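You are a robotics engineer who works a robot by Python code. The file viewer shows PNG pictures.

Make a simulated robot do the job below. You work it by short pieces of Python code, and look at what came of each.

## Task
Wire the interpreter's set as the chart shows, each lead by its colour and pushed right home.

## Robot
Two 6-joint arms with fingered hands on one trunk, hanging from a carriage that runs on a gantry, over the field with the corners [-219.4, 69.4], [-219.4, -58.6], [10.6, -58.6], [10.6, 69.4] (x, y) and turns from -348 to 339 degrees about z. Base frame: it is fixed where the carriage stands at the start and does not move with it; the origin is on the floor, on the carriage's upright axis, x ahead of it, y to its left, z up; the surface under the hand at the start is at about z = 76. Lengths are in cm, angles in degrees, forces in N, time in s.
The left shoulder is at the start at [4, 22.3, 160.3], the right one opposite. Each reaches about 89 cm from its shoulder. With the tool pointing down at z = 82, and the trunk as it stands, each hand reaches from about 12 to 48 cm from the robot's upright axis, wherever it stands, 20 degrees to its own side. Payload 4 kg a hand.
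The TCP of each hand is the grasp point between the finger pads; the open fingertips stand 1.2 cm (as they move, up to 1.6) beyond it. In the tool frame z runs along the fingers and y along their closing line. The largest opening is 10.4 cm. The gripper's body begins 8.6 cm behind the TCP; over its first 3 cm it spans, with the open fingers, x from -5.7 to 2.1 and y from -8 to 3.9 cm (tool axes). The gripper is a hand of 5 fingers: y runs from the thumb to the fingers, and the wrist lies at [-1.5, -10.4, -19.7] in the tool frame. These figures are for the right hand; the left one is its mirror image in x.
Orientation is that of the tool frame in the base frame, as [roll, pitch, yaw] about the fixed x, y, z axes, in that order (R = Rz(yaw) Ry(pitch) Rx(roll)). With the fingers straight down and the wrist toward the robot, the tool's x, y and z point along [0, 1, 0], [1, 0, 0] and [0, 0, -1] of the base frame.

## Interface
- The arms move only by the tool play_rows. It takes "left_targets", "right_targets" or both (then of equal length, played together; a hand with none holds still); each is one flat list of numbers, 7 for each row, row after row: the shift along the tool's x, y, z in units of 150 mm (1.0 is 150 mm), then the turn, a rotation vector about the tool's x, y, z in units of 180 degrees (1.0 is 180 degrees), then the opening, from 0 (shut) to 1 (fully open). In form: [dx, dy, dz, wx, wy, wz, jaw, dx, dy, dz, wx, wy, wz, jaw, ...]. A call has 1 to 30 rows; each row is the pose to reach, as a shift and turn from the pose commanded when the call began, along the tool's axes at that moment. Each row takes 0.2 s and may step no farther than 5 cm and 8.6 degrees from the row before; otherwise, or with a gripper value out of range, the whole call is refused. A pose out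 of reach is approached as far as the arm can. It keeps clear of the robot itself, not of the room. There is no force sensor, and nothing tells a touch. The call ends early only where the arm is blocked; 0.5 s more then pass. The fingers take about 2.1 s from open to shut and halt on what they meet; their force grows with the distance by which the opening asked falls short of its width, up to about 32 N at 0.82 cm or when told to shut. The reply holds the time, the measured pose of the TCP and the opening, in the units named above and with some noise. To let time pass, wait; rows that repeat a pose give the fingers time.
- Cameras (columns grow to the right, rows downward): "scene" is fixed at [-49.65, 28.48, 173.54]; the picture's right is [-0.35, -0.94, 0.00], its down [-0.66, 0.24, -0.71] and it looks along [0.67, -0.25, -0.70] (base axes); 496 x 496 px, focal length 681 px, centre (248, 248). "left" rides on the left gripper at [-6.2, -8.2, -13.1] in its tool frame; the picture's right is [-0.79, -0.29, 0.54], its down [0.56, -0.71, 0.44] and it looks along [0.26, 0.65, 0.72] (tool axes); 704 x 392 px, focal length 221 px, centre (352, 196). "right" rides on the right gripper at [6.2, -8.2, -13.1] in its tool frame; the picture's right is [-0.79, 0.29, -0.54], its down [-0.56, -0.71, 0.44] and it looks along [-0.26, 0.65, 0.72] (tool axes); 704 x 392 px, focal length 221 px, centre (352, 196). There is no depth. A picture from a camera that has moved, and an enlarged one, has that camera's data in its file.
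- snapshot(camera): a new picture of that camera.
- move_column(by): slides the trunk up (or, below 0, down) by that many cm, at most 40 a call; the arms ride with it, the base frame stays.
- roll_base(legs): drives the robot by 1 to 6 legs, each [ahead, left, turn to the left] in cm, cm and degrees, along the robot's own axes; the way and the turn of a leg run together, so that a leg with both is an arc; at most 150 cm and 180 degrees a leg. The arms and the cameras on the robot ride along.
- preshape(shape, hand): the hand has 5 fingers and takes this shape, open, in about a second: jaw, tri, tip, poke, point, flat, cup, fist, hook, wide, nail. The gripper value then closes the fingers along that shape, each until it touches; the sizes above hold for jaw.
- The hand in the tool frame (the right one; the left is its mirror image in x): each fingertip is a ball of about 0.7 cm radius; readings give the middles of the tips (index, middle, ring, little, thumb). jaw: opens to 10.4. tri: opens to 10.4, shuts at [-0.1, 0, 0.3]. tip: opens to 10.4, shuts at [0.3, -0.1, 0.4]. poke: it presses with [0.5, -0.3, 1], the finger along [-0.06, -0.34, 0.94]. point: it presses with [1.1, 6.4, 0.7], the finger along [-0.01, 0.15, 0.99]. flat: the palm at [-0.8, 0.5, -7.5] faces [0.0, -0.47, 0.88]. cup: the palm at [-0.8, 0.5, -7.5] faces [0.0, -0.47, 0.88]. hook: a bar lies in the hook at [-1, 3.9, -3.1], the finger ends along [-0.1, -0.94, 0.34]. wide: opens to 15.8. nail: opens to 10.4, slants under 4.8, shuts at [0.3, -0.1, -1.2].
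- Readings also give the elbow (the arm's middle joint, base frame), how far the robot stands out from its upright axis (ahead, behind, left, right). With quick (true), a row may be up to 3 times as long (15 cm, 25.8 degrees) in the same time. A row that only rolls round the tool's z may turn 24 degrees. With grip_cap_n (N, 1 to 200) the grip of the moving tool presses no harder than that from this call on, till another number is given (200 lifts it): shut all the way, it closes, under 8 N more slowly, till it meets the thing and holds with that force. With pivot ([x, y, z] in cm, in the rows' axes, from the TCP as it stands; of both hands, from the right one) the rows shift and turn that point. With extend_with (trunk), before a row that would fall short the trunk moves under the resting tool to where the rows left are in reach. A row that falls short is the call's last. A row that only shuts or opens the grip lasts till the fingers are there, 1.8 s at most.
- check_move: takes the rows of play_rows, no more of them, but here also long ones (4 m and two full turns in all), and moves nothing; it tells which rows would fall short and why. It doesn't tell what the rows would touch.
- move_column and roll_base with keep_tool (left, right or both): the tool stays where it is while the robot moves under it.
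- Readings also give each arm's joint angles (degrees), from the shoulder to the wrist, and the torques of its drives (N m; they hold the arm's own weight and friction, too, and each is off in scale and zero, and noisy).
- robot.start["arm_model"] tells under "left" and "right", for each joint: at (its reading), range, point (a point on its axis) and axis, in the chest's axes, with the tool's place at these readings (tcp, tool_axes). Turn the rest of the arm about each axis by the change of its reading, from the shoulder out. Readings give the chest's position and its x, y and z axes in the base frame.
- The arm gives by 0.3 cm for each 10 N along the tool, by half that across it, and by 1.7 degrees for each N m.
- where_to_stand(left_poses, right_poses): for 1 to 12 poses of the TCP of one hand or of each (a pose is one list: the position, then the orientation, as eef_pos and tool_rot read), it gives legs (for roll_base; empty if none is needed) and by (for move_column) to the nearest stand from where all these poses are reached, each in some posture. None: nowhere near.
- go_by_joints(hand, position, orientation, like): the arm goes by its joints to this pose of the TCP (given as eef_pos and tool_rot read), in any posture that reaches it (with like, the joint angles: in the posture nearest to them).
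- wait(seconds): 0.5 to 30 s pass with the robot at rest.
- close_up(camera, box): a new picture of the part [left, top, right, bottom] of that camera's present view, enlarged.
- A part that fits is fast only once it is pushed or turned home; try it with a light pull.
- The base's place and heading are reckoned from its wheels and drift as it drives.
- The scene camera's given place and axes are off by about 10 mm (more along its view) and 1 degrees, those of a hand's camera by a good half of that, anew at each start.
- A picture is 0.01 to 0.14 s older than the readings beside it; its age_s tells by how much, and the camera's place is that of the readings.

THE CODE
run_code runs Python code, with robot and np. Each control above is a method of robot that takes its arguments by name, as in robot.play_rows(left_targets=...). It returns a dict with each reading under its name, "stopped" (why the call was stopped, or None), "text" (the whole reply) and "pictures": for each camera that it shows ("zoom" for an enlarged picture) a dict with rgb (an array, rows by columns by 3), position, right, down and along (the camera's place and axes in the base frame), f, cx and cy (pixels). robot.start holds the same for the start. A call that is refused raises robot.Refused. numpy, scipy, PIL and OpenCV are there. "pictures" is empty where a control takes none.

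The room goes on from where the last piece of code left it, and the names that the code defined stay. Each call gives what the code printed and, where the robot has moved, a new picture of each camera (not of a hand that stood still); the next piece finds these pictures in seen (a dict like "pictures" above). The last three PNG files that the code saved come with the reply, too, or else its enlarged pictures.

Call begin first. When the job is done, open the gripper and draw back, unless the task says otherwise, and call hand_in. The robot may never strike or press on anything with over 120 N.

Request:
begin()

```text
The code runs in /workdir/runs/start0.
clock: 0.0
left_eef_pos: [61.79, 8.23, 98.81]
left_tool_rot: [-180.0, 0.0, 90.0]
left_finger_gap: 10.38
left_shape: jaw
left_fingertips: [[-1.01, 5.87, 0.33], [0.94, 5.86, 0.38], [3.13, 5.96, 0.07], [5.45, 5.47, -1.87], [0.06, -5.91, 0.22]]
left_joint angles: [32.4, -16.3, 0.0, 26.6, -38.1, -26.9, 33.6]
left_joint torques: [17.12, -5.8, -0.01, 6.17, -0.94, 0.6, 0.12]
left_elbow: [24.48, 12.3, 134.0]
right_eef_pos: [53.75, -31.61, 109.14]
right_tool_rot: [180.0, 0.0, 90.0]
right_finger_gap: 10.35
right_shape: jaw
right_fingertips: [[1.08, 5.81, 0.28], [-0.99, 5.89, 0.35], [-3.05, 5.9, -0.02], [-5.48, 5.54, -1.77], [0.06, -5.95, 0.27]]
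right_joint angles: [8.8, 6.9, 0.0, 90.1, 6.8, -61.9, 0.0]
right_joint torques: [11.71, 3.24, 0.46, 8.89, -0.94, 1.05, -0.04]
right_elbow: [12.24, -26.53, 126.68]
trunk travel left (down, up): [-77.6, 2.4]
robot x, y, heading: [-0.33, 0.1, 0.0]
stands out: [69.3, 9.4, 29.2, 37.8]
chest position: [-0.0, -0.1, 160.34]
chest axes: [[1.0, 0.0, 0.0], [0.0, 1.0, 0.0], [0.0, 0.0, 1.0]]
at 0 s; pictures: scene, right, left
```

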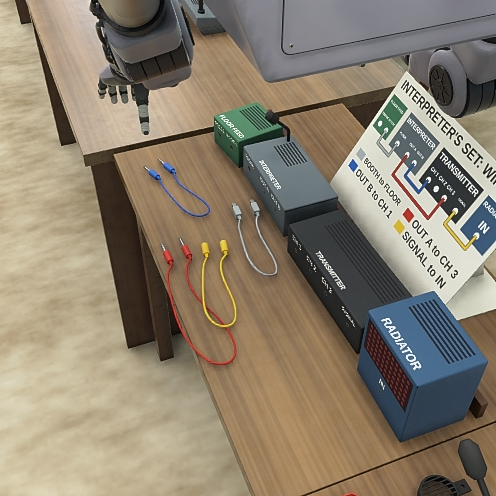

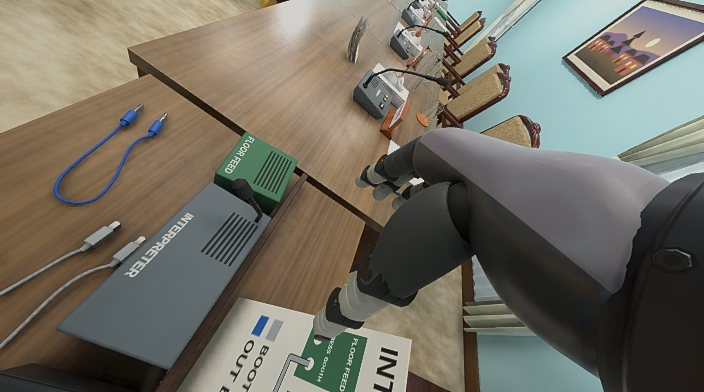

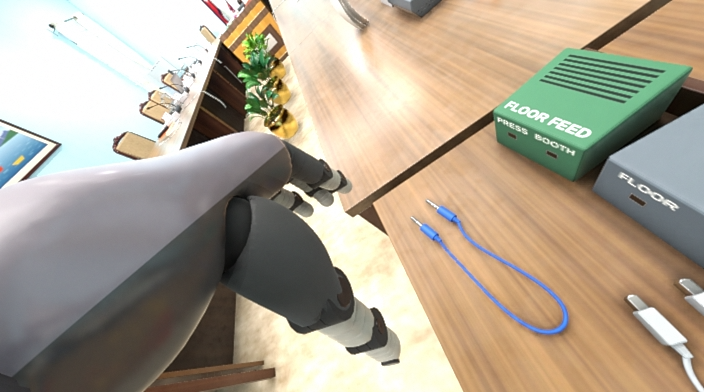

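```python
import numpy as np, json
from PIL import Image
print(robot.start.keys())
print(json.dumps(robot.start["arm_model"], default=lambda o: o.tolist() if hasattr(o,'tolist') else str(o)))
for k,p in robot.start['pictures'].items():
    print(k,{a:(b if a!='rgb' else b.shape) for a,b in p.items()})
r=robot.close_up(camera='scene',box=[320,60,496,320])
Image.fromarray(r['pictures']['zoom']['rgb']).save('a.png')
r=robot.close_up(camera='scene',box=[130,140,300,380])
Image.fromarray(r['pictures']['zoom']['rgb']).save('b.png')
r=robot.close_up(camera='scene',box=[200,90,420,420])
Image.fromarray(r['pictures']['zoom']['rgb']).save('c.png')
print({a:(b if a!='rgb' else b.shape) for a,b in r['pictures']['zoom'].items()})
```

```text
dict_keys(['stopped', 'text', 'clock', 'left_eef_pos', 'left_tool_rot', 'left_finger_gap', 'left_shape', 'left_fingertips', 'left_joint angles', 'left_joint torques', 'left_elbow', 'right_eef_pos', 'right_tool_rot', 'right_finger_gap', 'right_shape', 'right_fingertips', 'right_joint angles', 'right_joint torques', 'right_elbow', 'trunk travel left (down, up)', 'robot x, y, heading', 'stands out', 'chest position', 'chest axes', 'pictures', 'arm_model'])
{"left": {"at": [32.35, -16.3, 0.0, 26.63, -38.13, -26.93, 33.62], "range": [[-66.0, 170.0], [-23.0, 147.0], [0.0, 0.0], [2.0, 144.0], [-164.0, 164.0], [-115.0, 115.0], [-172.0, 172.0]], "point": [[4.0, 15.24, 0.0], [4.0, 22.3, 0.0], [9.3, 19.4, -8.37], [24.23, 12.64, -26.28], [30.93, 9.78, -33.62], [51.29, 9.72, -41.72], [54.6, 9.72, -46.11]], "axis": [[0.0, -1.0, 0.0], [0.8447, 0.0, 0.5352], [0.0, 0.0, 0.0], [-0.1502, -0.9598, 0.2371], [-0.8378, 0.2509, 0.485], [-0.4423, -0.8327, -0.3332], [-0.6019, 0.0001, 0.7986]], "slides": [false, false, false, false, false, false, false], "tcp": [61.73, 8.22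, -61.45], "tool_axes": [[0.0001, 1.0, 0.0], [1.0, -0.0001, 0.0001], [0.0001, 0.0, -1.0]]}, "right": {"at": [8.84, 6.86, 0.0, 90.05, 6.84, -61.89, 0.0], "range": [[-66.0, 170.0], [-23.0, 147.0], [0.0, 0.0], [2.0, 144.0], [-164.0, 164.0], [-115.0, 115.0], [-172.0, 172.0]], "point": [[4.0, -15.23, 0.0], [4.0, -22.3, 0.0], [5.57, -23.53, -10.13], [12.24, -26.41, -33.29], [22.47, -26.77, -34.74], [43.22, -33.02, -31.49], [46.53, -33.02, -35.88]], "axis": [[0.0, -1.0, 0.0], [-0.9881, 0.0, -0.1536], [0.0, 0.0, 0.0], [-0.0183, -0.9928, 0.118], [0.988, 0.0001, 0.1545], [0.0001, -1.0, 0.0002], [0.6018, -0.0001, -0.7987]], "slides": [false, false, false, false, false, false, false], "tcp": [53.66, -31.52, -51.22], "tool_axes": [[0.0, 1.0, -0.0002], [1.0, 0.0, 0.0], [0.0, -0.0002, -1.0]]}}
scene {'position': array([-49.65,  28.48, 173.54]), 'right': array([-0.3485, -0.9373,  0.    ]), 'down': array([-0.658 ,  0.2446, -0.7122]), 'along': array([ 0.6676, -0.2482, -0.702 ]), 'f': 681.4, 'cx': 248.0, 'cy': 248.0, 'age_s': 0.042, 'rgb': (496, 496, 3)}
right {'position': array([ 45.46, -25.49, 122.14]), 'right': array([ 0.287 , -0.7897,  0.5423]), 'down': array([-0.7076, -0.5563, -0.4356]), 'along': array([ 0.6457, -0.2587, -0.7185]), 'f': 221.1, 'cx': 352.0, 'cy': 196.0, 'age_s': 0.023, 'rgb': (392, 704, 3)}
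left {'position': array([ 53.65,   1.97, 111.9 ]), 'right': array([-0.2882, -0.7884, -0.5435]), 'down': array([-0.7049,  0.5589, -0.4369]), 'along': array([ 0.6482,  0.2573, -0.7168]), 'f': 221.1, 'cx': 352.0, 'cy': 196.0, 'age_s': 0.014, 'rgb': (392, 704, 3)}
{'position': array([-49.65,  28.48, 173.54]), 'right': array([-0.3485, -0.9373,  0.    ]), 'down': array([-0.658 ,  0.2446, -0.7122]), 'along': array([ 0.6676, -0.2482, -0.702 ]), 'f': 1024.1, 'cx': 154.8, 'cy': 237.5, 'age_s': 0.042, 'rgb': (496, 496, 3)}
at 0 s; pictures: a.png, b.png, c.png
```

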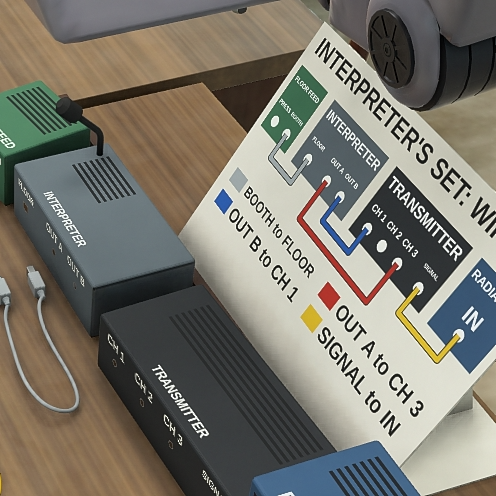

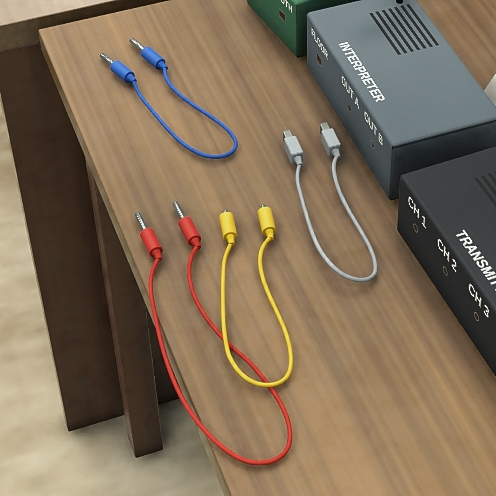

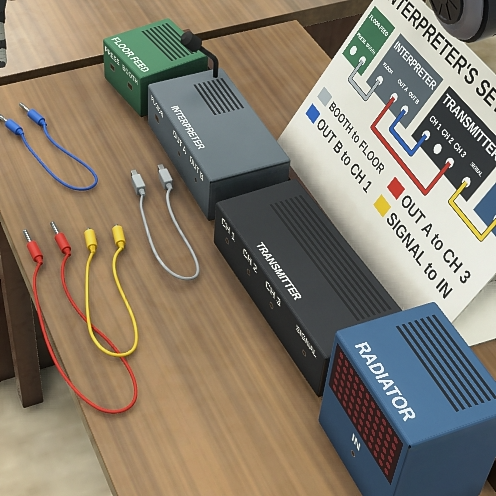

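```python
import cv2
from scipy.spatial.transform import Rotation as Rot
np.set_printoptions(precision=2, suppress=True, linewidth=150)
def ray(p,u,v):
    d=np.array(p['along'])+np.array(p['right'])*(u-p['cx'])/p['f']+np.array(p['down'])*(v-p['cy'])/p['f']
    return np.array(p['position'],float), d/np.linalg.norm(d)
def onz(p,u,v,z):
    o,d=ray(p,u,v); return o+d*(z-o[2])/d[2]
def onplane(p,u,v,n,c):
    o,d=ray(p,u,v); n=np.array(n,float); return o+d*(c-o@n)/(d@n)
def proj(p,X):
    X=np.array(X,float)-np.array(p['position'])
    z=X@p['along']; return np.array([p['cx']+p['f']*(X@p['right'])/z, p['cy']+p['f']*(X@p['down'])/z])
def tri(rays):
    A=np.zeros((3,3));b=np.zeros(3)
    for o,d in rays:
        M=np.eye(3)-np.outer(d,d);A+=M;b+=M@o
    X=np.linalg.solve(A,b)
    return X,[np.linalg.norm(np.cross(X-o,d)) for o,d in rays]
def zoom(cam,box,name=None):
    p=robot.close_up(camera=cam,box=[int(b) for b in box])['pictures']['zoom']
    if name: Image.fromarray(p['rgb']).save(name)
    return p
S0=robot.start['pictures']['scene'];L0=robot.start['pictures']['left'];R0=robot.start['pictures']['right']
for n,(u,v) in dict(blue1=(154,174),blue2=(169,168),red1=(168,257),red2=(187,251),y1=(207,249),y2=(225,247),g1=(238,211),g2=(255,208),corner=(114,153),edge=(250,495),greenFL=(215,141),greenFR=(240,168),intFL=(246,184),intFR=(285,238),trFL=(288,249),trFR=(358,354),radFR=(401,441),radFL=(360,374)).items():
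    print(n,onz(S0,u,v,76))
z1=zoom('scene',[135,145,215,225],'a.png')
z2=zoom('scene',[155,215,237,297],'b.png')
z3=zoom('scene',[215,160,297,242],'c.png')
```

```text
blue1 [73.26  5.77 76.  ]
blue2 [74.21  1.94 76.  ]
red1 [46.3   9.98 76.  ]
red2 [46.61  5.9  76.  ]
y1 [45.75  1.92 76.  ]
y2 [45.02 -1.71 76.  ]
g1 [54.52 -7.95 76.  ]
g2 [ 54.16 -11.73  76.  ]
corner [84.33 12.62 76.  ]
edge [-6.16 11.99 76.  ]
greenFL [ 80.56 -11.39  76.  ]
greenFR [ 68.48 -13.46  76.  ]
intFL [ 62.53 -12.74  76.  ]
intFR [ 43.21 -14.21  76.  ]
trFL [ 40.   -13.54  76.  ]
trFR [ 11.43 -14.9   76.  ]
radFR [ -6.16 -13.55  76.  ]
radFL [  7.52 -13.29  76.  ]
at 0 s; pictures: a.png, b.png, c.png
```

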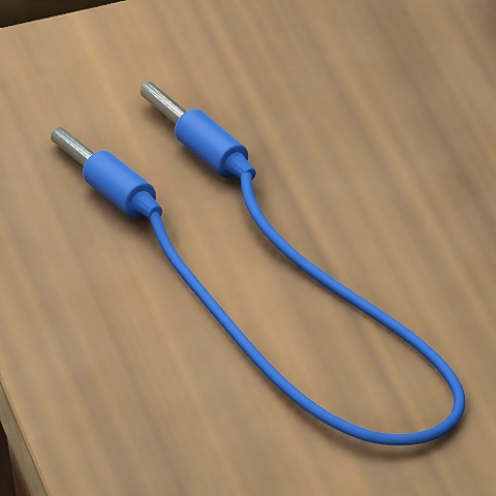

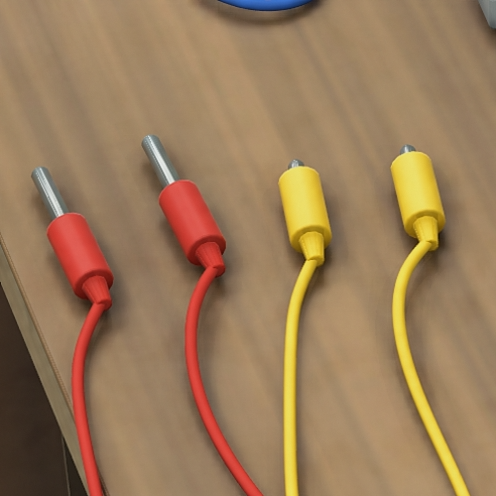

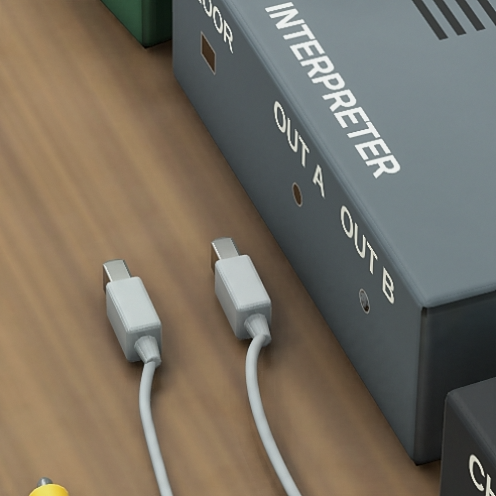

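```python
z4=zoom('left',[600,250,704,392],'a.png')
z5=zoom('left',[480,90,704,230],'b.png')
z6=zoom('right',[60,190,180,290],'c.png')
print(z4['rgb'].shape,z5['rgb'].shape)
```

```text
(392, 704, 3) (392, 704, 3)
at 0 s; pictures: a.png, b.png, c.png
```

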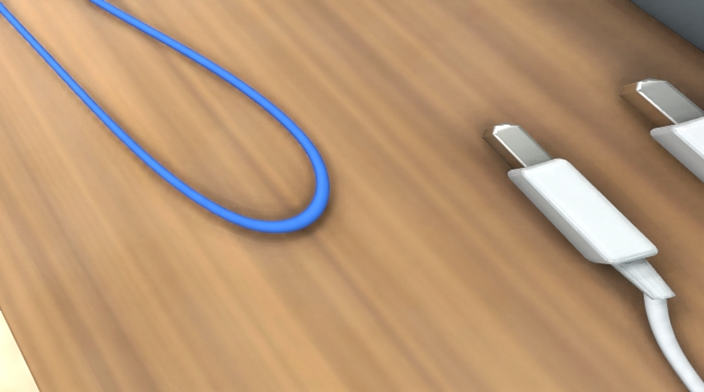

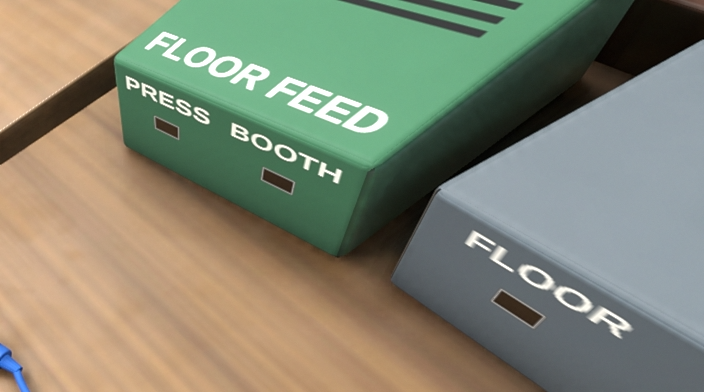

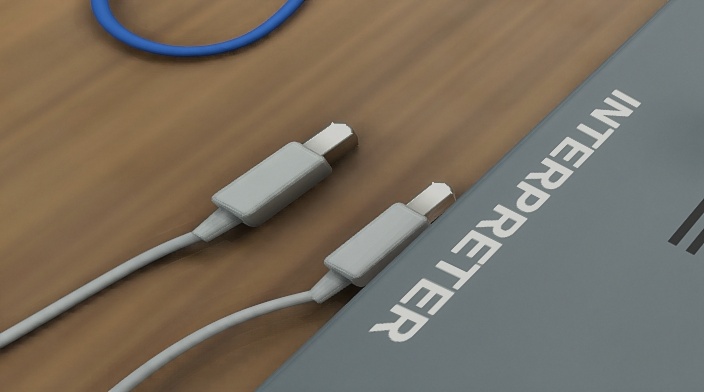

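```python
z7=zoom('scene',[275,225,357,307],'a.png')
z8=zoom('scene',[325,300,425,400],'b.png')
z9=zoom('scene',[205,105,287,187],'c.png')
```

```text
at 0 s; pictures: a.png, b.png, c.png
```

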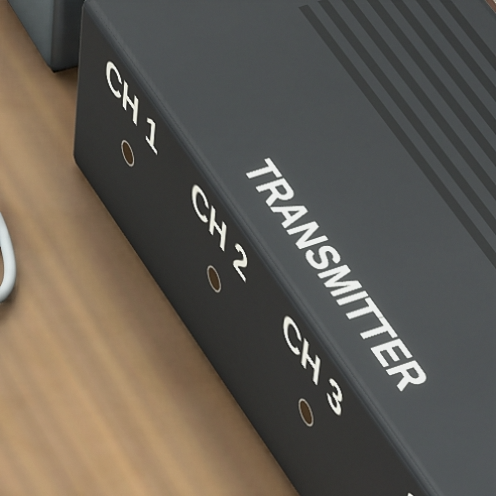

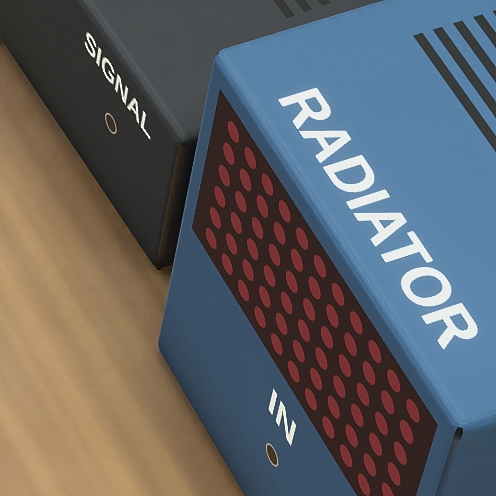

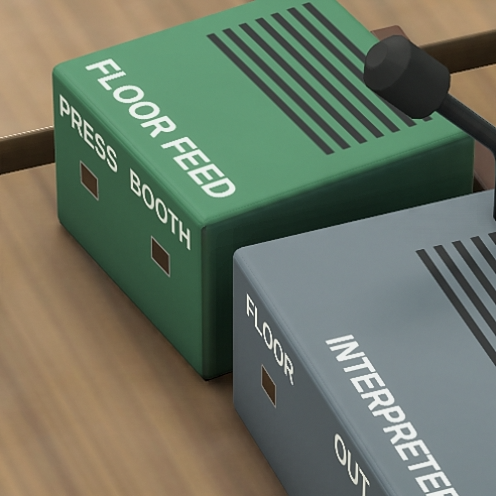

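```python
import time
LAST={'r':robot.start}
def keep(r):
    if 'left_eef_pos' in r: LAST['r']=r
    return r
def Rm(rpy): return Rot.from_euler('xyz',rpy,degrees=True).as_matrix()
def rpy(R): return Rot.from_matrix(R).as_euler('xyz',degrees=True)
def pose(h,r=None):
    r=r or LAST['r']; return np.array(r[h+'_eef_pos'],float),Rm(r[h+'_tool_rot'])
r=robot.snapshot(camera='left'); print(r.keys()); print(r['text'])
for sh in ['tri','nail','tip']:
    r=keep(robot.preshape(shape=sh,hand='left'))
    print(sh,r['left_fingertips'],r['left_finger_gap'])
    zoom('scene',[70,20,210,160],sh+'.png')
print(r['text'])
```

```text
dict_keys(['stopped', 'text', 'taken', 'pictures'])
taken
tri [[-1.01, 5.87, 0.33], [0.94, 5.86, 0.38], [2.6, -0.87, -4.97], [4.24, -1.15, -5.43], [0.06, -5.91, 0.22]] 10.38
nail [[-1.11, 5.79, 0.33], [1.0, -0.38, -4.12], [2.61, -0.77, -5.45], [4.31, -1.03, -6.14], [0.06, -5.91, 0.22]] 9.92
tip [[-1.04, 5.76, 0.31], [0.98, -0.33, -4.65], [2.61, -0.77, -5.45], [4.31, -1.03, -6.14], [-0.03, -6.06, 0.2]] 10.4
clock: 2.7
left_eef_pos: [61.79, 8.23, 98.82]
left_tool_rot: [-180.0, 0.0, 90.0]
left_finger_gap: 10.4
left_shape: tip
left_fingertips: [[-1.04, 5.76, 0.31], [0.98, -0.33, -4.65], [2.61, -0.77, -5.45], [4.31, -1.03, -6.14], [-0.03, -6.06, 0.2]]
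left_joint angles: [32.4, -16.3, 0.0, 26.6, -38.1, -26.9, 33.6]
left_joint torques: [16.21, -5.42, -0.08, 6.14, -0.92, 0.56, 0.06]
left_elbow: [24.48, 12.3, 134.0]
right_eef_pos: [53.75, -31.61, 109.14]
right_tool_rot: [180.0, 0.0, 90.0]
right_finger_gap: 10.35
right_shape: jaw
right_fingertips: [[1.08, 5.81, 0.28], [-0.99, 5.89, 0.35], [-3.05, 5.9, -0.02], [-5.48, 5.54, -1.77], [0.06, -5.95, 0.27]]
right_joint angles: [8.8, 6.9, 0.0, 90.0, 6.8, -61.9, 0.0]
right_joint torques: [11.85, 3.25, 0.33, 8.91, -0.95, 1.03, -0.04]
right_elbow: [12.24, -26.53, 126.68]
trunk travel left (down, up): [-77.6, 2.4]
robot x, y, heading: [-0.33, 0.1, 0.0]
stands out: [68.5, 9.4, 29.2, 37.8]
chest position: [-0.0, -0.1, 160.34]
chest axes: [[1.0, 0.0, 0.0], [0.0, 1.0, 0.0], [0.0, 0.0, 1.0]]
at 3 s; pictures: scene, tri.png, nail.png, tip.png
```

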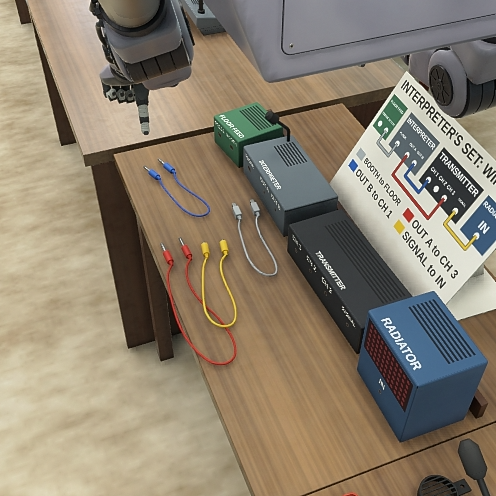

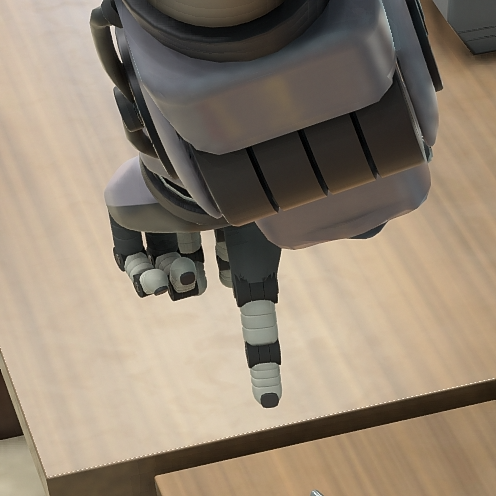

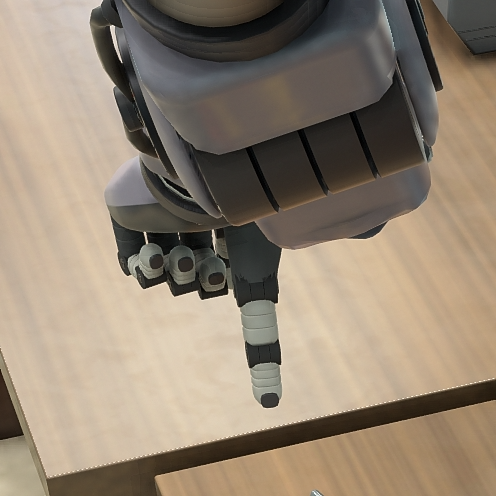

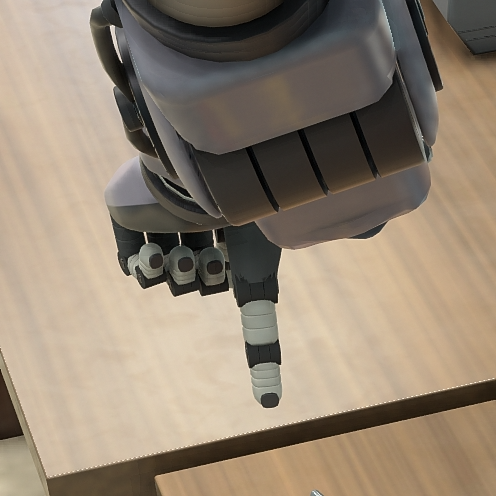

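```python
from scipy.optimize import least_squares
AM=robot.start['arm_model']
def fk(h,q,full=False):
    m=AM[h]; R=np.eye(3); t=np.zeros(3); pts=[]
    for i in range(7):
        p=np.array(m['point'][i]); pts.append(R@p+t)
        if i==2: continue
        a=np.array(m['axis'][i]); a=a/np.linalg.norm(a)
        Ri=Rot.from_rotvec(a*np.radians(q[i]-m['at'][i])).as_matrix()
        t=R@(p-Ri@p)+t; R=R@Ri
    P=R@np.array(m['tcp'])+t; Rt=R@np.array(m['tool_axes']).T
    return (P,Rt,pts) if full else (P,Rt)
IDX=[0,1,3,4,5,6]
def ik(h,P,Rt,q0):
    m=AM[h]; lo=np.array([m['range'][i][0] for i in IDX]); hi=np.array([m['range'][i][1] for i in IDX])
    def f(x):
        q=np.zeros(7);q[IDX]=x; p,R=fk(h,q)
        return np.r_[p-P,20*Rot.from_matrix(R@Rt.T).as_rotvec()]
    s=least_squares(f,np.clip(np.array(q0,float)[IDX],lo+.01,hi-.01),bounds=(lo,hi),max_nfev=60)
    q=np.zeros(7);q[IDX]=s.x
    return q,np.linalg.norm(s.fun),min((s.x-lo).min(),(hi-s.x).min())
def Rz(a): return Rot.from_euler('z',a,degrees=True).as_matrix()
def Rx(a): return Rot.from_euler('x',a,degrees=True).as_matrix()
def Ry(a): return Rot.from_euler('y',a,degrees=True).as_matrix()
JAW={'left':1.0,'right':1.0}
def rows_to(h,P,R,jaw,step=3.0,astep=6.0,n=None,frm=None):
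    p0,R0=frm if frm is not None else pose(h)
    d=R0.T@(np.array(P,float)-p0); w=Rot.from_matrix(R0.T@R).as_rotvec()
    if n is None: n=max(1,int(np.ceil(max(np.linalg.norm(d)/step,np.degrees(np.linalg.norm(w))/astep))))
    return [list(d*k/n/15)+list(w*k/n/np.pi)+[jaw] for k in range(1,n+1)]
def flat(rows): return [float(x) for r in rows for x in r]
def play(h,rows,**kw):
    r=keep(robot.play_rows(**{h+'_targets':flat(rows)},**kw)); JAW[h]=rows[-1][6]
    if r['stopped']: print('STOPPED',r['stopped'])
    return r
def goto(h,P=None,R=None,jaw=None,step=3.0,astep=6.0,**kw):
    p0,R0=pose(h)
    P=p0 if P is None else np.array(P,float); R=R0 if R is None else R; jaw=JAW[h] if jaw is None else jaw
    while True:
        rows=rows_to(h,P,R,jaw,step,astep)
        r=play(h,rows[:30],**kw)
        if len(rows)<=30 or r['stopped']: break
    return r
def grip(h,jaw,n=1,**kw): return play(h,[[0,0,0,0,0,0,jaw]]*n,**kw)
def st(h):
    r=LAST['r']; print(h,r[h+'_eef_pos'],r[h+'_tool_rot'],'gap',r[h+'_finger_gap'],'q',r[h+'_joint angles'],'tips',r[h+'_fingertips'][0],r[h+'_fingertips'][4])
for j in [0.4,0.3,0.2,0.12,0.0]:
    r=grip('left',j,2); print(j,r['left_finger_gap'],r['left_fingertips'])
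    if j==0.12: zoom('left',[250,120,450,320],'a.png')
print(r['text'])
```

```text
0.4 3.74 [[-0.82, 2.68, 0.54], [1.0, -0.39, -4.64], [2.56, -0.75, -5.47], [4.23, -0.94, -6.21], [0.01, -2.81, 0.31]]
0.3 3.01 [[-0.75, 2.07, 0.38], [1.0, -0.39, -4.64], [2.56, -0.75, -5.47], [4.22, -1.0, -6.18], [-0.01, -2.3, 0.33]]
0.2 2.11 [[-0.67, 1.68, 0.42], [1.0, -0.39, -4.64], [2.56, -0.75, -5.47], [4.22, -1.0, -6.18], [0.03, -1.81, 0.24]]
0.12 0.91 [[-0.73, 1.21, 0.36], [1.0, -0.39, -4.64], [2.56, -0.75, -5.47], [4.22, -1.0, -6.18], [0.01, -1.3, 0.37]]
0.0 0.0 [[-0.44, -1.36, -0.58], [1.0, -0.28, -5.09], [2.62, -0.72, -5.92], [4.26, -0.97, -6.5], [0.43, 0.95, -0.24]]
clock: 9.8
left_eef_pos: [61.79, 8.23, 98.82]
left_tool_rot: [-180.0, 0.0, 90.0]
left_finger_gap: 0.0
left_shape: tip
left_fingertips: [[-0.44, -1.36, -0.58], [1.0, -0.28, -5.09], [2.62, -0.72, -5.92], [4.26, -0.97, -6.5], [0.43, 0.95, -0.24]]
left_joint angles: [32.4, -16.3, 0.0, 26.6, -38.1, -26.9, 33.6]
left_joint torques: [16.31, -5.48, -0.01, 6.61, -0.95, 0.57, 0.05]
left_elbow: [24.48, 12.3, 134.0]
right_eef_pos: [53.76, -31.61, 109.14]
right_tool_rot: [180.0, 0.0, 90.0]
right_finger_gap: 10.35
right_shape: jaw
right_fingertips: [[1.08, 5.81, 0.28], [-0.99, 5.89, 0.35], [-3.05, 5.9, -0.02], [-5.48, 5.54, -1.77], [0.06, -5.95, 0.27]]
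right_joint angles: [8.8, 6.9, 0.0, 90.0, 6.8, -61.9, 0.0]
right_joint torques: [11.73, 3.38, 0.39, 8.69, -0.96, 1.02, -0.04]
right_elbow: [12.24, -26.53, 126.68]
left joints allow a turn about the tool's z of: [0.0, 0.0]
trunk travel left (down, up): [-77.6, 2.4]
robot x, y, heading: [-0.33, 0.1, 0.0]
stands out: [65.9, 9.4, 29.2, 37.8]
chest position: [-0.0, -0.1, 160.34]
chest axes: [[1.0, 0.0, 0.0], [0.0, 1.0, 0.0], [0.0, 0.0, 1.0]]
at 10 s; pictures: scene, left, a.png
```

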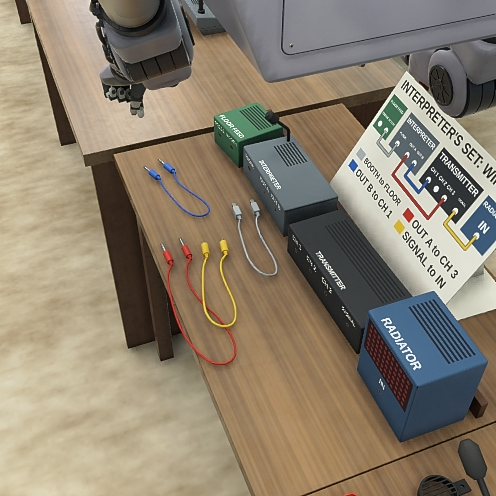

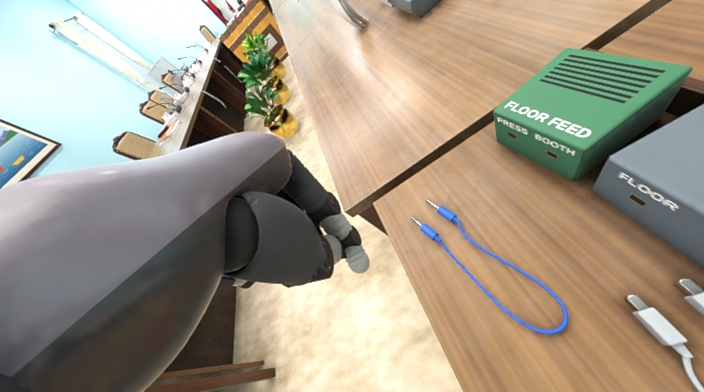

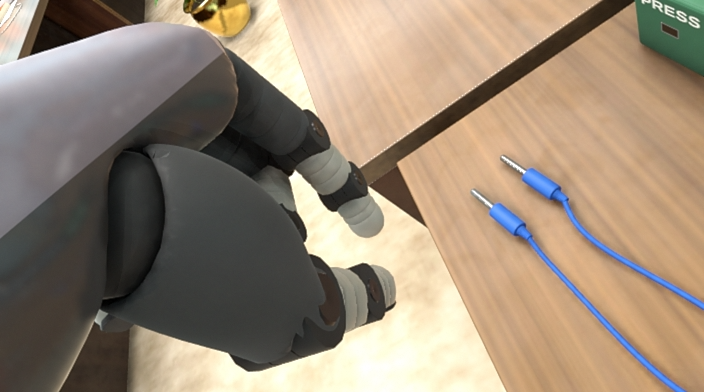

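```python
grip('left',0.35,2); st('left')
print('BOOTH',tri([ray(z9,160.5,256),ray(z5,278,180)]))
print('PRESS',tri([ray(z9,90,181),ray(z5,167,128)]))
print('FLOOR',tri([ray(z9,268,385),ray(z5,518,308)]))
print('green top corner',tri([ray(z9,205,228),ray(z5,370,170)]),'bottom',tri([ray(z9,205,378),ray(z5,338,257)]))
print('grey tip',tri([ray(z3,116,263),ray(z4,502,128),ray(z6,342,126)]))
for n,(p,u,v) in dict(A=(z3,297,194),B=(z3,364,301),c1=(z7,127,153),c2=(z7,214,278),c3=(z7,306,412),sig=(z8,111,124),IN=(z8,272,454),radtop=(z8,457,430)).items():
    print(n,onplane(p,u,v,[0,1,0],-13.3))
for x in (-9,0,10,15): print(onplane(S0,270,82,[1,0,0],x))
print('chart top',tri([ray(S0,407,71),ray(R0,410,338)]))
t=time.time(); p=zoom('left',[0,0,235,131]); print(time.time()-t)
```

```text
left [61.8, 8.23, 98.82] [-180.0, 0.0, 90.0] gap 3.48 q [32.4, -16.3, 0.0, 26.6, -38.1, -26.9, 33.6] tips [-0.85, 2.38, 0.42] [-0.02, -2.58, 0.28]
BOOTH (array([ 66.24, -11.18,  84.36]), [np.float64(0.5111437366529787), np.float64(0.5111437366529712)])
PRESS (array([70.49, -9.99, 85.17]), [np.float64(0.5607121042838418), np.float64(0.560712104283841)])
FLOOR (array([ 58.83, -12.52,  83.45]), [np.float64(0.431690526906931), np.float64(0.43169052690694004)])
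green top corner (array([ 63.66, -11.84,  87.1 ]), [np.float64(0.3501588346497343), np.float64(0.35015883464975783)]) bottom (array([ 63.99, -12.07,  80.17]), [np.float64(0.5224571663981621), np.float64(0.5224571663981717)])
grey tip (array([53.64, -7.94, 78.52]), [np.float64(1.1048415948135883), np.float64(0.7473362924144655), np.float64(0.8766402851095139)])
A [ 52.97 -13.3   80.96]
B [ 46.75 -13.3   81.13]
c1 [ 35.78 -13.3   79.63]
c2 [ 29.04 -13.3   80.43]
c3 [ 22.43 -13.3   81.14]
sig [ 13.78 -13.3   82.03]
IN [  1.36 -13.3   79.37]
radtop [ -6.31 -13.3   91.45]
[ -9.    11.65 147.23]
[  0.     7.93 141.41]
[ 10.     3.79 134.94]
[ 15.     1.72 131.7 ]
chart top (array([ 50.79, -41.92, 104.99]), [np.float64(0.04551783840107), np.float64(0.0455178384010975)])
1.2841684818267822
at 11 s; pictures: scene, left, 030_zoom.png
```

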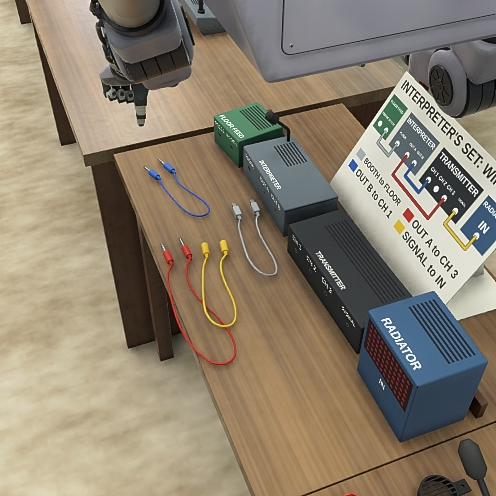

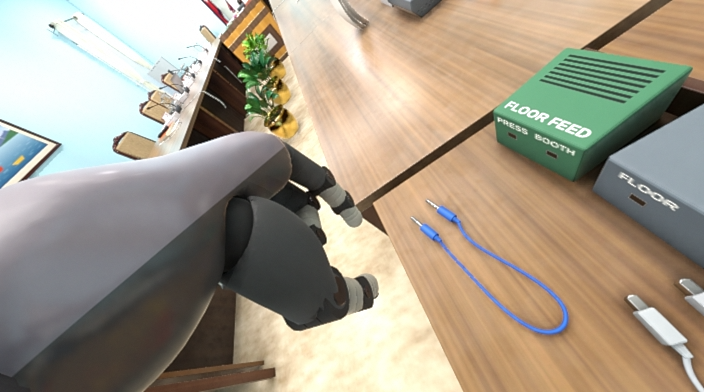

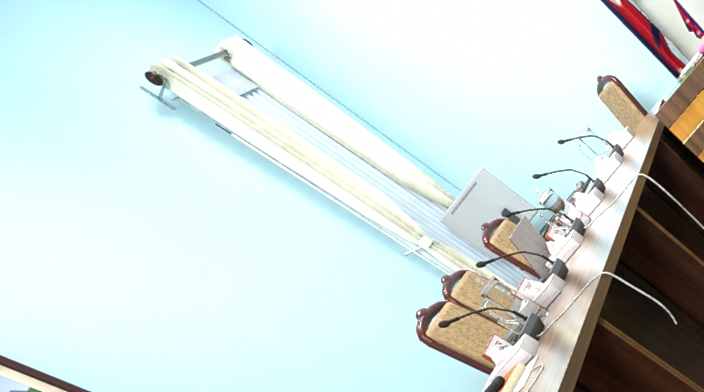

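```python
def Gmat(alpha,yaw=15.):
    # columns: plug dir, side, down  in the left tool frame
    c,s=np.cos(np.radians(yaw)),np.sin(np.radians(yaw))
    gx=np.array([c,s,0]);gz=np.array([0,0,1.]);a=np.radians(alpha)
    d=-np.cos(a)*gx+np.sin(a)*gz; dn=np.sin(a)*gx+np.cos(a)*gz
    return np.c_[d,np.cross(dn,d),dn]
def Wmat(head):
    d=np.array([np.cos(np.radians(head)),np.sin(np.radians(head)),0]);dn=np.array([0,0,-1.])
    return np.c_[d,np.cross(dn,d),dn]
def Rtool(head,alpha=25,yaw=15.): return Wmat(head)@Gmat(alpha,yaw).T
def feas(h,P,R,stand,q0s=None):
    x,y,th,z=stand; C=Rz(th)
    Pc=C.T@(np.array(P)-[x,y,z]); Rc=C.T@R
    best=None
    for q0 in (q0s or ([[20,0,0,60,-30,-40,30],[20,0,0,60,-60,-60,-30],[0,20,0,70,0,-40,100]] if h=='left' else [[20,0,0,60,30,-40,-30],[20,0,0,60,60,-60,30],[0,20,0,70,0,-40,-100]])):
        q,e,mg=ik(h,Pc,Rc,q0)
        if best is None or (e<best[1]-0.01) or (abs(e-best[1])<0.01 and mg>best[2]+.1): best=(q,e,mg)
    return best
print(rpy(Rtool(-90)),rpy(Rtool(0)))
poses={'ins70':([70,-11,80.5],Rtool(-90)),'ins47':([47,-11,80.5],Rtool(-90)),'ins23':([23,-11,80.5],Rtool(-90)),'ins1':([1,-11,80.5],Rtool(-90)),
'pickblue':([72,5,76.7],Rtool(0)),'pickgrey':([53,-8,76.7],Rtool(0)),'pickred':([45,8,76.7],Rtool(0))}
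for stand in [(10,-15,0,140),(10,-25,0,135),(10,-25,20,135),(10,-35,30,135),(0,-15,0,140),(-30,-15,0,140)]:
    print(stand)
    for n,(P,R) in poses.items():
        q,e,mg=feas('left',P,R,stand); print('  ',n,q.round(0),round(e,2),round(mg))
```

```text
[-173.12   24.09  106.47] [-173.12   24.09 -163.53]
(10, -15, 0, 140)
   ins70 [ 25. -17.   0.  46. -10. -35.  31.] 0.0 6
   ins47 [-16. -23.   0.  96.   3. -46.   7.] 2.44 0
   ins23 [-54. -23.   0. 114.  37. -33. -28.] 3.74 0
   ins1 [ -66.   -7.    0.   84.  146.  -29. -127.] 5.49 0
   pickblue [ 42. -12.   0.   2. -61. -51. 162.] 2.68 0
   pickgrey [ 10. -23.   0.  34. -77. -59. 165.] 5.99 0
   pickred [-14. -19.   0.  76. -63. -61. 138.] 0.0 4
(10, -25, 0, 135)
   ins70 [ 20.  -9.   0.  68.   4. -52.  22.] 0.0 14
   ins47 [-19. -16.   0. 111.   2. -58.  13.] 0.0 7
   ins23 [-59. -20.   0. 129.  20. -40. -10.] 0.0 3
   ins1 [ -66.   10.    0.   83.  158.  -40. -119.] 9.51 0
   pickblue [ 38.  -6.   0.  21. -50. -59. 143.] 0.0 17
   pickgrey [ -1. -23.   0.  70. -64. -68. 135.] 1.8 0
   pickred [-16.  -7.   0.  93. -46. -68. 125.] 0.0 16
(10, -25, 20, 135)
   ins70 [ 39. -23.   0.  31.   2. -39.  11.] 0.62 0
   ins47 [ -7. -23.   0.  98.  11. -65.  -9.] 2.94 0
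   ins23 [-47. -23.   0. 127.  21. -59. -25.] 0.66 0
   ins1 [-66.   2.   0. 124.  42. -44. -26.] 6.1 0
   pickblue [ 46. -19.   0.   2. -67. -46. 150.] 4.38 0
   pickgrey [  1. -23.   0.  46. -98. -38. 160.] 9.23 0
   pickred [ -6. -21.   0.  79. -59. -56. 113.] 0.0 2
(10, -35, 30, 135)
   ins70 [ 51. -23.   0.  12.  11. -31.  -0.] 1.97 0
   ins47 [  1. -23.   0.  92.   7. -69. -13.] 0.0 0
   ins23 [-34.  -6.   0. 125.  27. -68. -16.] 0.0 17
   ins1 [-66.  28.   0. 126.  51. -32. -16.] 1.92 0
   pickblue [ 48. -19.   0.   2. -69. -37. 144.] 7.65 0
   pickgrey [  9. -23.   0.  42. -86. -38. 142.] 6.68 0
   pickred [  5. -16.   0.  69. -51. -53. 104.] 0.0 7
(0, -15, 0, 140)
   ins70 [ 47. -15.   0.   8. -14. -16.  43.] 3.89 6
   ins47 [ -1. -23.   0.  80. -10. -44.  20.] 0.32 0
   ins23 [-38. -23.   0. 109.  20. -41. -10.] 3.88 0
   ins1 [-66. -23.   0. 111.  55. -25. -49.] 2.72 0
   pickblue [ 46. -10.   0.   2. -59. -43. 158.] 8.97 0
   pickgrey [ 36. -23.   0.   2. -68. -60. 172.] 1.86 0
   pickred [  4. -16.   0.  60. -59. -64. 140.] 0.0 7
(-30, -15, 0, 140)
   ins70 [ 55. -12.   0.   9. -15. -11.  46.] 27.69 7
   ins47 [ 49. -14.   0.   8. -16. -14.  45.] 9.15 6
   ins23 [ 10. -21.   0.  67. -11. -42.  26.] 0.0 2
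   ins1 [-25. -23.   0. 103.  10. -45.   0.] 3.27 0
   pickblue [ 54.  -6.   0.   2. -58. -28. 154.] 31.45 0
   pickgrey [ 49. -16.   0.   2. -60. -38. 160.] 18.57 0
   pickred [ 47.  -8.   0.   2. -58. -40. 156.] 10.74 0
at 11 s; pictures: none, as the robot has not moved
```

```python
P,R=pose('right')
r=goto('right',[55,-33,135]); st('right')
r=keep(robot.preshape(shape='fist',hand='right')); st('right')
def camtool(h):
    p=robot.start['pictures'][h]; P,R=pose(h,robot.start)
    return R.T@(np.array(p['position'])-P), R.T@np.c_[p['right'],p['down'],p['along']]
CT0={h:camtool(h) for h in ('left','right')}
print(CT0)
# search a right-arm posture whose camera looks at the trunk
best=[]
rng=np.random.default_rng(0)
for i in range(20000):
    q=np.array([rng.uniform(30,70),rng.uniform(10,50),0,rng.uniform(40,100),rng.uniform(-120,120),rng.uniform(-105,105),rng.uniform(-120,120)])
    p,Rr=fk('right',q); c=p+Rr@CT0['right'][0]; Rc=Rr@CT0['right'][1]
    v=Rc.T@(np.array([0,0,-20])-c); 
    if v[2]>0 and p[2]>-35:
        u=352+221*v[0]/v[2]; w=196+221*v[1]/v[2]
        if 60<u<280 and 60<w<330: best.append((np.abs(q-LAST['r']['right_joint angles']).sum(),q,p,rpy(Rr),u,w))
best.sort(key=lambda b:b[0])
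for b in best[:5]: print(b)
```

```text
right [55.0, -32.87, 134.89] [180.0, 0.0, 90.0] gap 10.38 q [28.0, 13.8, 0.0, 113.7, 14.1, -104.0, 5.7] tips [1.08, 5.81, 0.28] [0.06, -5.95, 0.27]
right [55.0, -32.88, 134.92] [180.0, 0.0, 90.0] gap 0.04 q [28.0, 13.9, 0.0, 113.7, 14.1, -104.0, 5.7] tips [0.64, -0.66, -5.31] [2.15, 2.03, -1.98]
{'left': (array([ -6.26,  -8.14, -13.09]), array([[-0.79,  0.56,  0.26],
       [-0.29, -0.7 ,  0.65],
       [ 0.54,  0.44,  0.72]])), 'right': (array([  6.12,  -8.29, -13.  ]), array([[-0.79, -0.56, -0.26],
       [ 0.29, -0.71,  0.65],
       [-0.54,  0.44,  0.72]]))}
(np.float64(384.98355434365317), array([ 66.15,  15.69,   0.  ,  98.97, -11.99, 104.21, 101.72]), array([ 25.19, -24.57,  16.1 ]), array([ 131.68,   69.17, -111.52]), np.float64(107.38808028538213), np.float64(214.38944901198312))
(np.float64(390.4583864643167), array([ 32.85,  32.49,   0.  ,  94.15, -26.77, 102.9 , 105.39]), array([ 34.35, -25.16,  -0.26]), array([ 110.66,   27.02, -156.36]), np.float64(124.67448735169327), np.float64(195.19800843958723))
(np.float64(394.829332884913), array([ 46.95,  17.91,   0.  ,  92.92, -37.  , 104.35,  97.35]), array([ 36.26, -18.06,   5.09]), array([ 112.75,   48.89, -153.86]), np.float64(119.78105068662543), np.float64(113.70819374014903))
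(np.float64(406.43505280973653), array([ 59.79,  27.16,   0.  ,  91.62, -12.65, 103.55, 110.7 ]), array([ 29.46, -28.44,  14.85]), array([ 113.81,   49.87, -138.92]), np.float64(90.3902814914897), np.float64(239.9063901021159))
(np.float64(410.0953226596473), array([ 67.34,  35.67,   0.  ,  93.3 , -31.3 , 104.34,  80.54]), array([ 31.51, -24.86,  17.34]), array([ 164.81,   77.68, -115.72]), np.float64(204.99183026930768), np.float64(64.79226488744717))
at 15 s; pictures: scene, right
```

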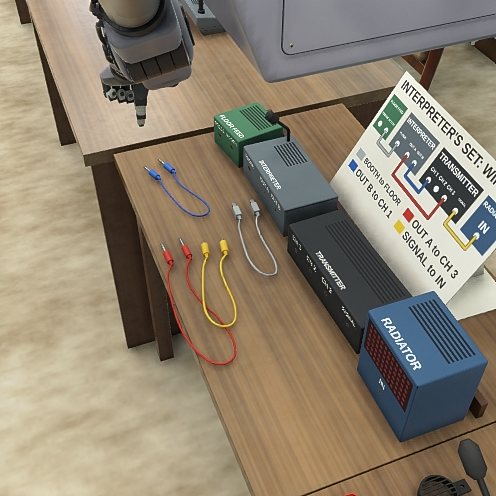

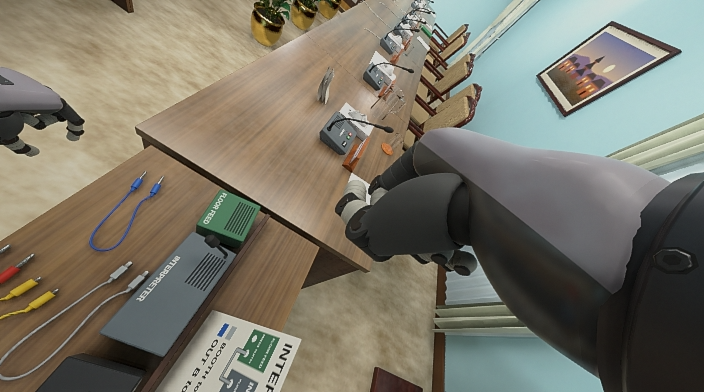

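```python
r=goto('left',[60,15,125]); st('left'); print(r['chest position'])
sa=robot.snapshot(camera='scene')['pictures']['scene']; Image.fromarray(sa['rgb']).save('a.png')
r=keep(robot.move_column(by=-10)); print(r['text'])
```

```text
left [61.69, 8.16, 99.04] [-180.0, 0.0, 90.0] gap 3.49 q [31.9, -16.4, 0.0, 27.9, -37.3, -27.7, 32.5] tips [-0.85, 2.38, 0.42] [-0.02, -2.58, 0.28]
[-0.0, -0.1, 160.34]
clock: 17.3
left_eef_pos: [61.77, 8.27, 89.1]
left_tool_rot: [-180.0, 0.0, 90.0]
left_finger_gap: 3.49
left_shape: tip
left_fingertips: [[-0.85, 2.38, 0.42], [1.04, -0.44, -4.69], [2.62, -0.71, -5.46], [4.26, -0.98, -6.2], [-0.02, -2.58, 0.28]]
left_joint angles: [31.9, -16.4, 0.0, 28.1, -37.0, -27.8, 32.2]
left_joint torques: [17.19, -5.56, -0.03, 6.16, -1.01, 0.66, 0.1]
left_elbow: [23.95, 12.74, 124.0]
right_eef_pos: [54.98, -33.04, 125.12]
right_tool_rot: [180.0, 0.0, 90.0]
right_finger_gap: 0.04
right_shape: fist
right_fingertips: [[0.65, -0.5, -5.74], [-1.1, -0.62, -5.69], [-2.57, -0.88, -6.29], [-4.13, -1.04, -6.73], [2.03, 1.78, -1.94]]
right_joint angles: [28.1, 13.9, 0.0, 113.7, 14.1, -104.0, 5.7]
right_joint torques: [14.42, 3.92, 0.47, 6.39, -0.79, 1.1, -0.06]
right_elbow: [22.55, -30.37, 122.44]
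trunk travel left (down, up): [-67.6, 12.4]
robot x, y, heading: [-0.33, 0.1, 0.0]
stands out: [66.7, 9.4, 29.2, 39.2]
chest position: [-0.1, -0.06, 150.27]
chest axes: [[1.0, 0.0, 0.0001], [0.0, 1.0, 0.0], [-0.0001, 0.0, 1.0]]
at 17 s; pictures: scene, right, left, a.png
```

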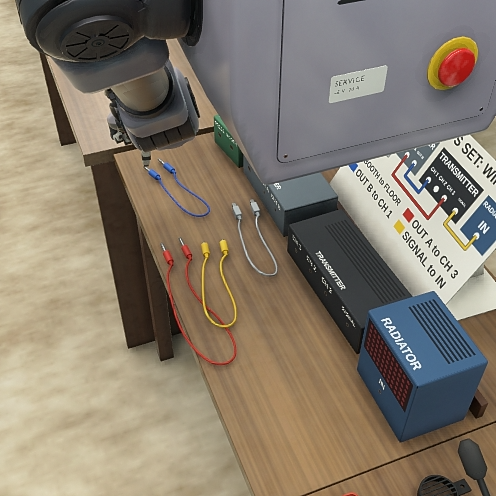

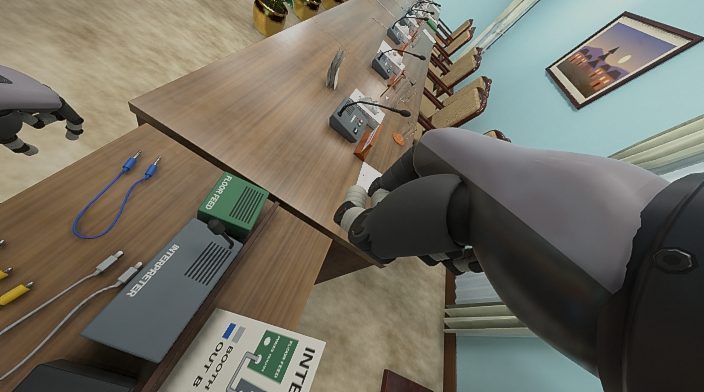

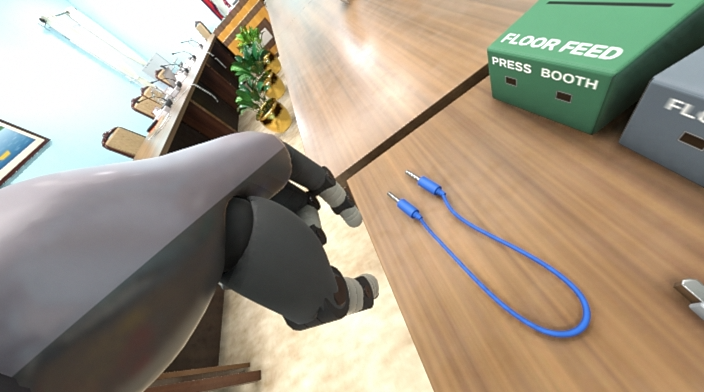

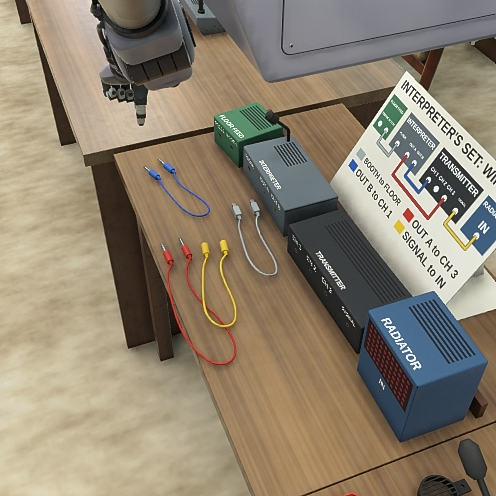

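```python
o,d=ray(S0,270,82); o2,d2=ray(S0,266,184); print(tri([(o,d),(o2+np.array([0,0,10.07]),d2)]))
o,d=ray(S0,291,43); o2,d2=ray(S0,286,156); print(tri([(o,d),(o2+np.array([0,0,10.07]),d2)]))
rows=rows_to('left',[60,15,115],pose('left')[1],0.35)
print(np.array(rows))
c=robot.check_move(left_targets=flat(rows)); print(c)
print(r['text'][:200])
```

```text
(array([ -6.9 ,  10.85, 145.89]), [np.float64(0.06011377551987306), np.float64(0.06011377551985691)])
(array([ -8.31,   9.79, 149.64]), [np.float64(0.017381134821384397), np.float64(0.0173811348213835)])
[[ 0.05 -0.01 -0.19  0.    0.    0.    0.35]
 [ 0.1  -0.03 -0.38  0.    0.    0.    0.35]
 [ 0.15 -0.04 -0.58  0.    0.    0.    0.35]
 [ 0.2  -0.05 -0.77  0.    0.    0.    0.35]
 [ 0.25 -0.07 -0.96  0.    0.    0.    0.35]
 [ 0.3  -0.08 -1.15  0.    0.    0.    0.35]
 [ 0.35 -0.09 -1.34  0.    0.    0.    0.35]
 [ 0.4  -0.1  -1.53  0.    0.    0.    0.35]
 [ 0.45 -0.12 -1.73  0.    0.    0.    0.35]]
{'stopped': None, 'text': "left hand would fall short: row 1, 2, 3, 4, 5, 6, 7, 8, 9 (row 1: the arm would meet the robot's body; short by 3.0 cm and 0.0 degrees; the last pose is in reach with the trunk moved by -20.0 cm; with extend_with the robot looks for a place from which the rows are in reach)\nleft fingertips at the last pose, as now bent (base frame): [[62.3, 14.2, 114.6], [59.5, 16.0, 119.7], [59.2, 17.6, 120.5], [58.9, 19.2, 121.2], [57.3, 15.0, 114.7]]", 'left hand would fall short': "row 1, 2, 3, 4, 5, 6, 7, 8, 9 (row 1: the arm would meet the robot's body; short by 3.0 cm and 0.0 degrees; the last pose is in reach with the trunk moved by -20.0 cm; with extend_with the robot looks for a place from which the rows are in reach)", 'left fingertips at the last pose, as now bent (base frame)': [[62.3, 14.2, 114.6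], [59.5, 16.0, 119.7], [59.2, 17.6, 120.5], [58.9, 19.2, 121.2], [57.3, 15.0, 114.7]], 'pictures': {}}
clock: 17.3
left_eef_pos: [61.77, 8.27, 89.1]
left_tool_rot: [-180.0, 0.0, 90.0]
left_finger_gap: 3.49
left_shape: tip
left_fingertips: [[-0.85, 2.38, 0.42], [1.04, -0.44, -4.69], [2.62, -0.71, -5.46]
at 17 s; pictures: scene
```

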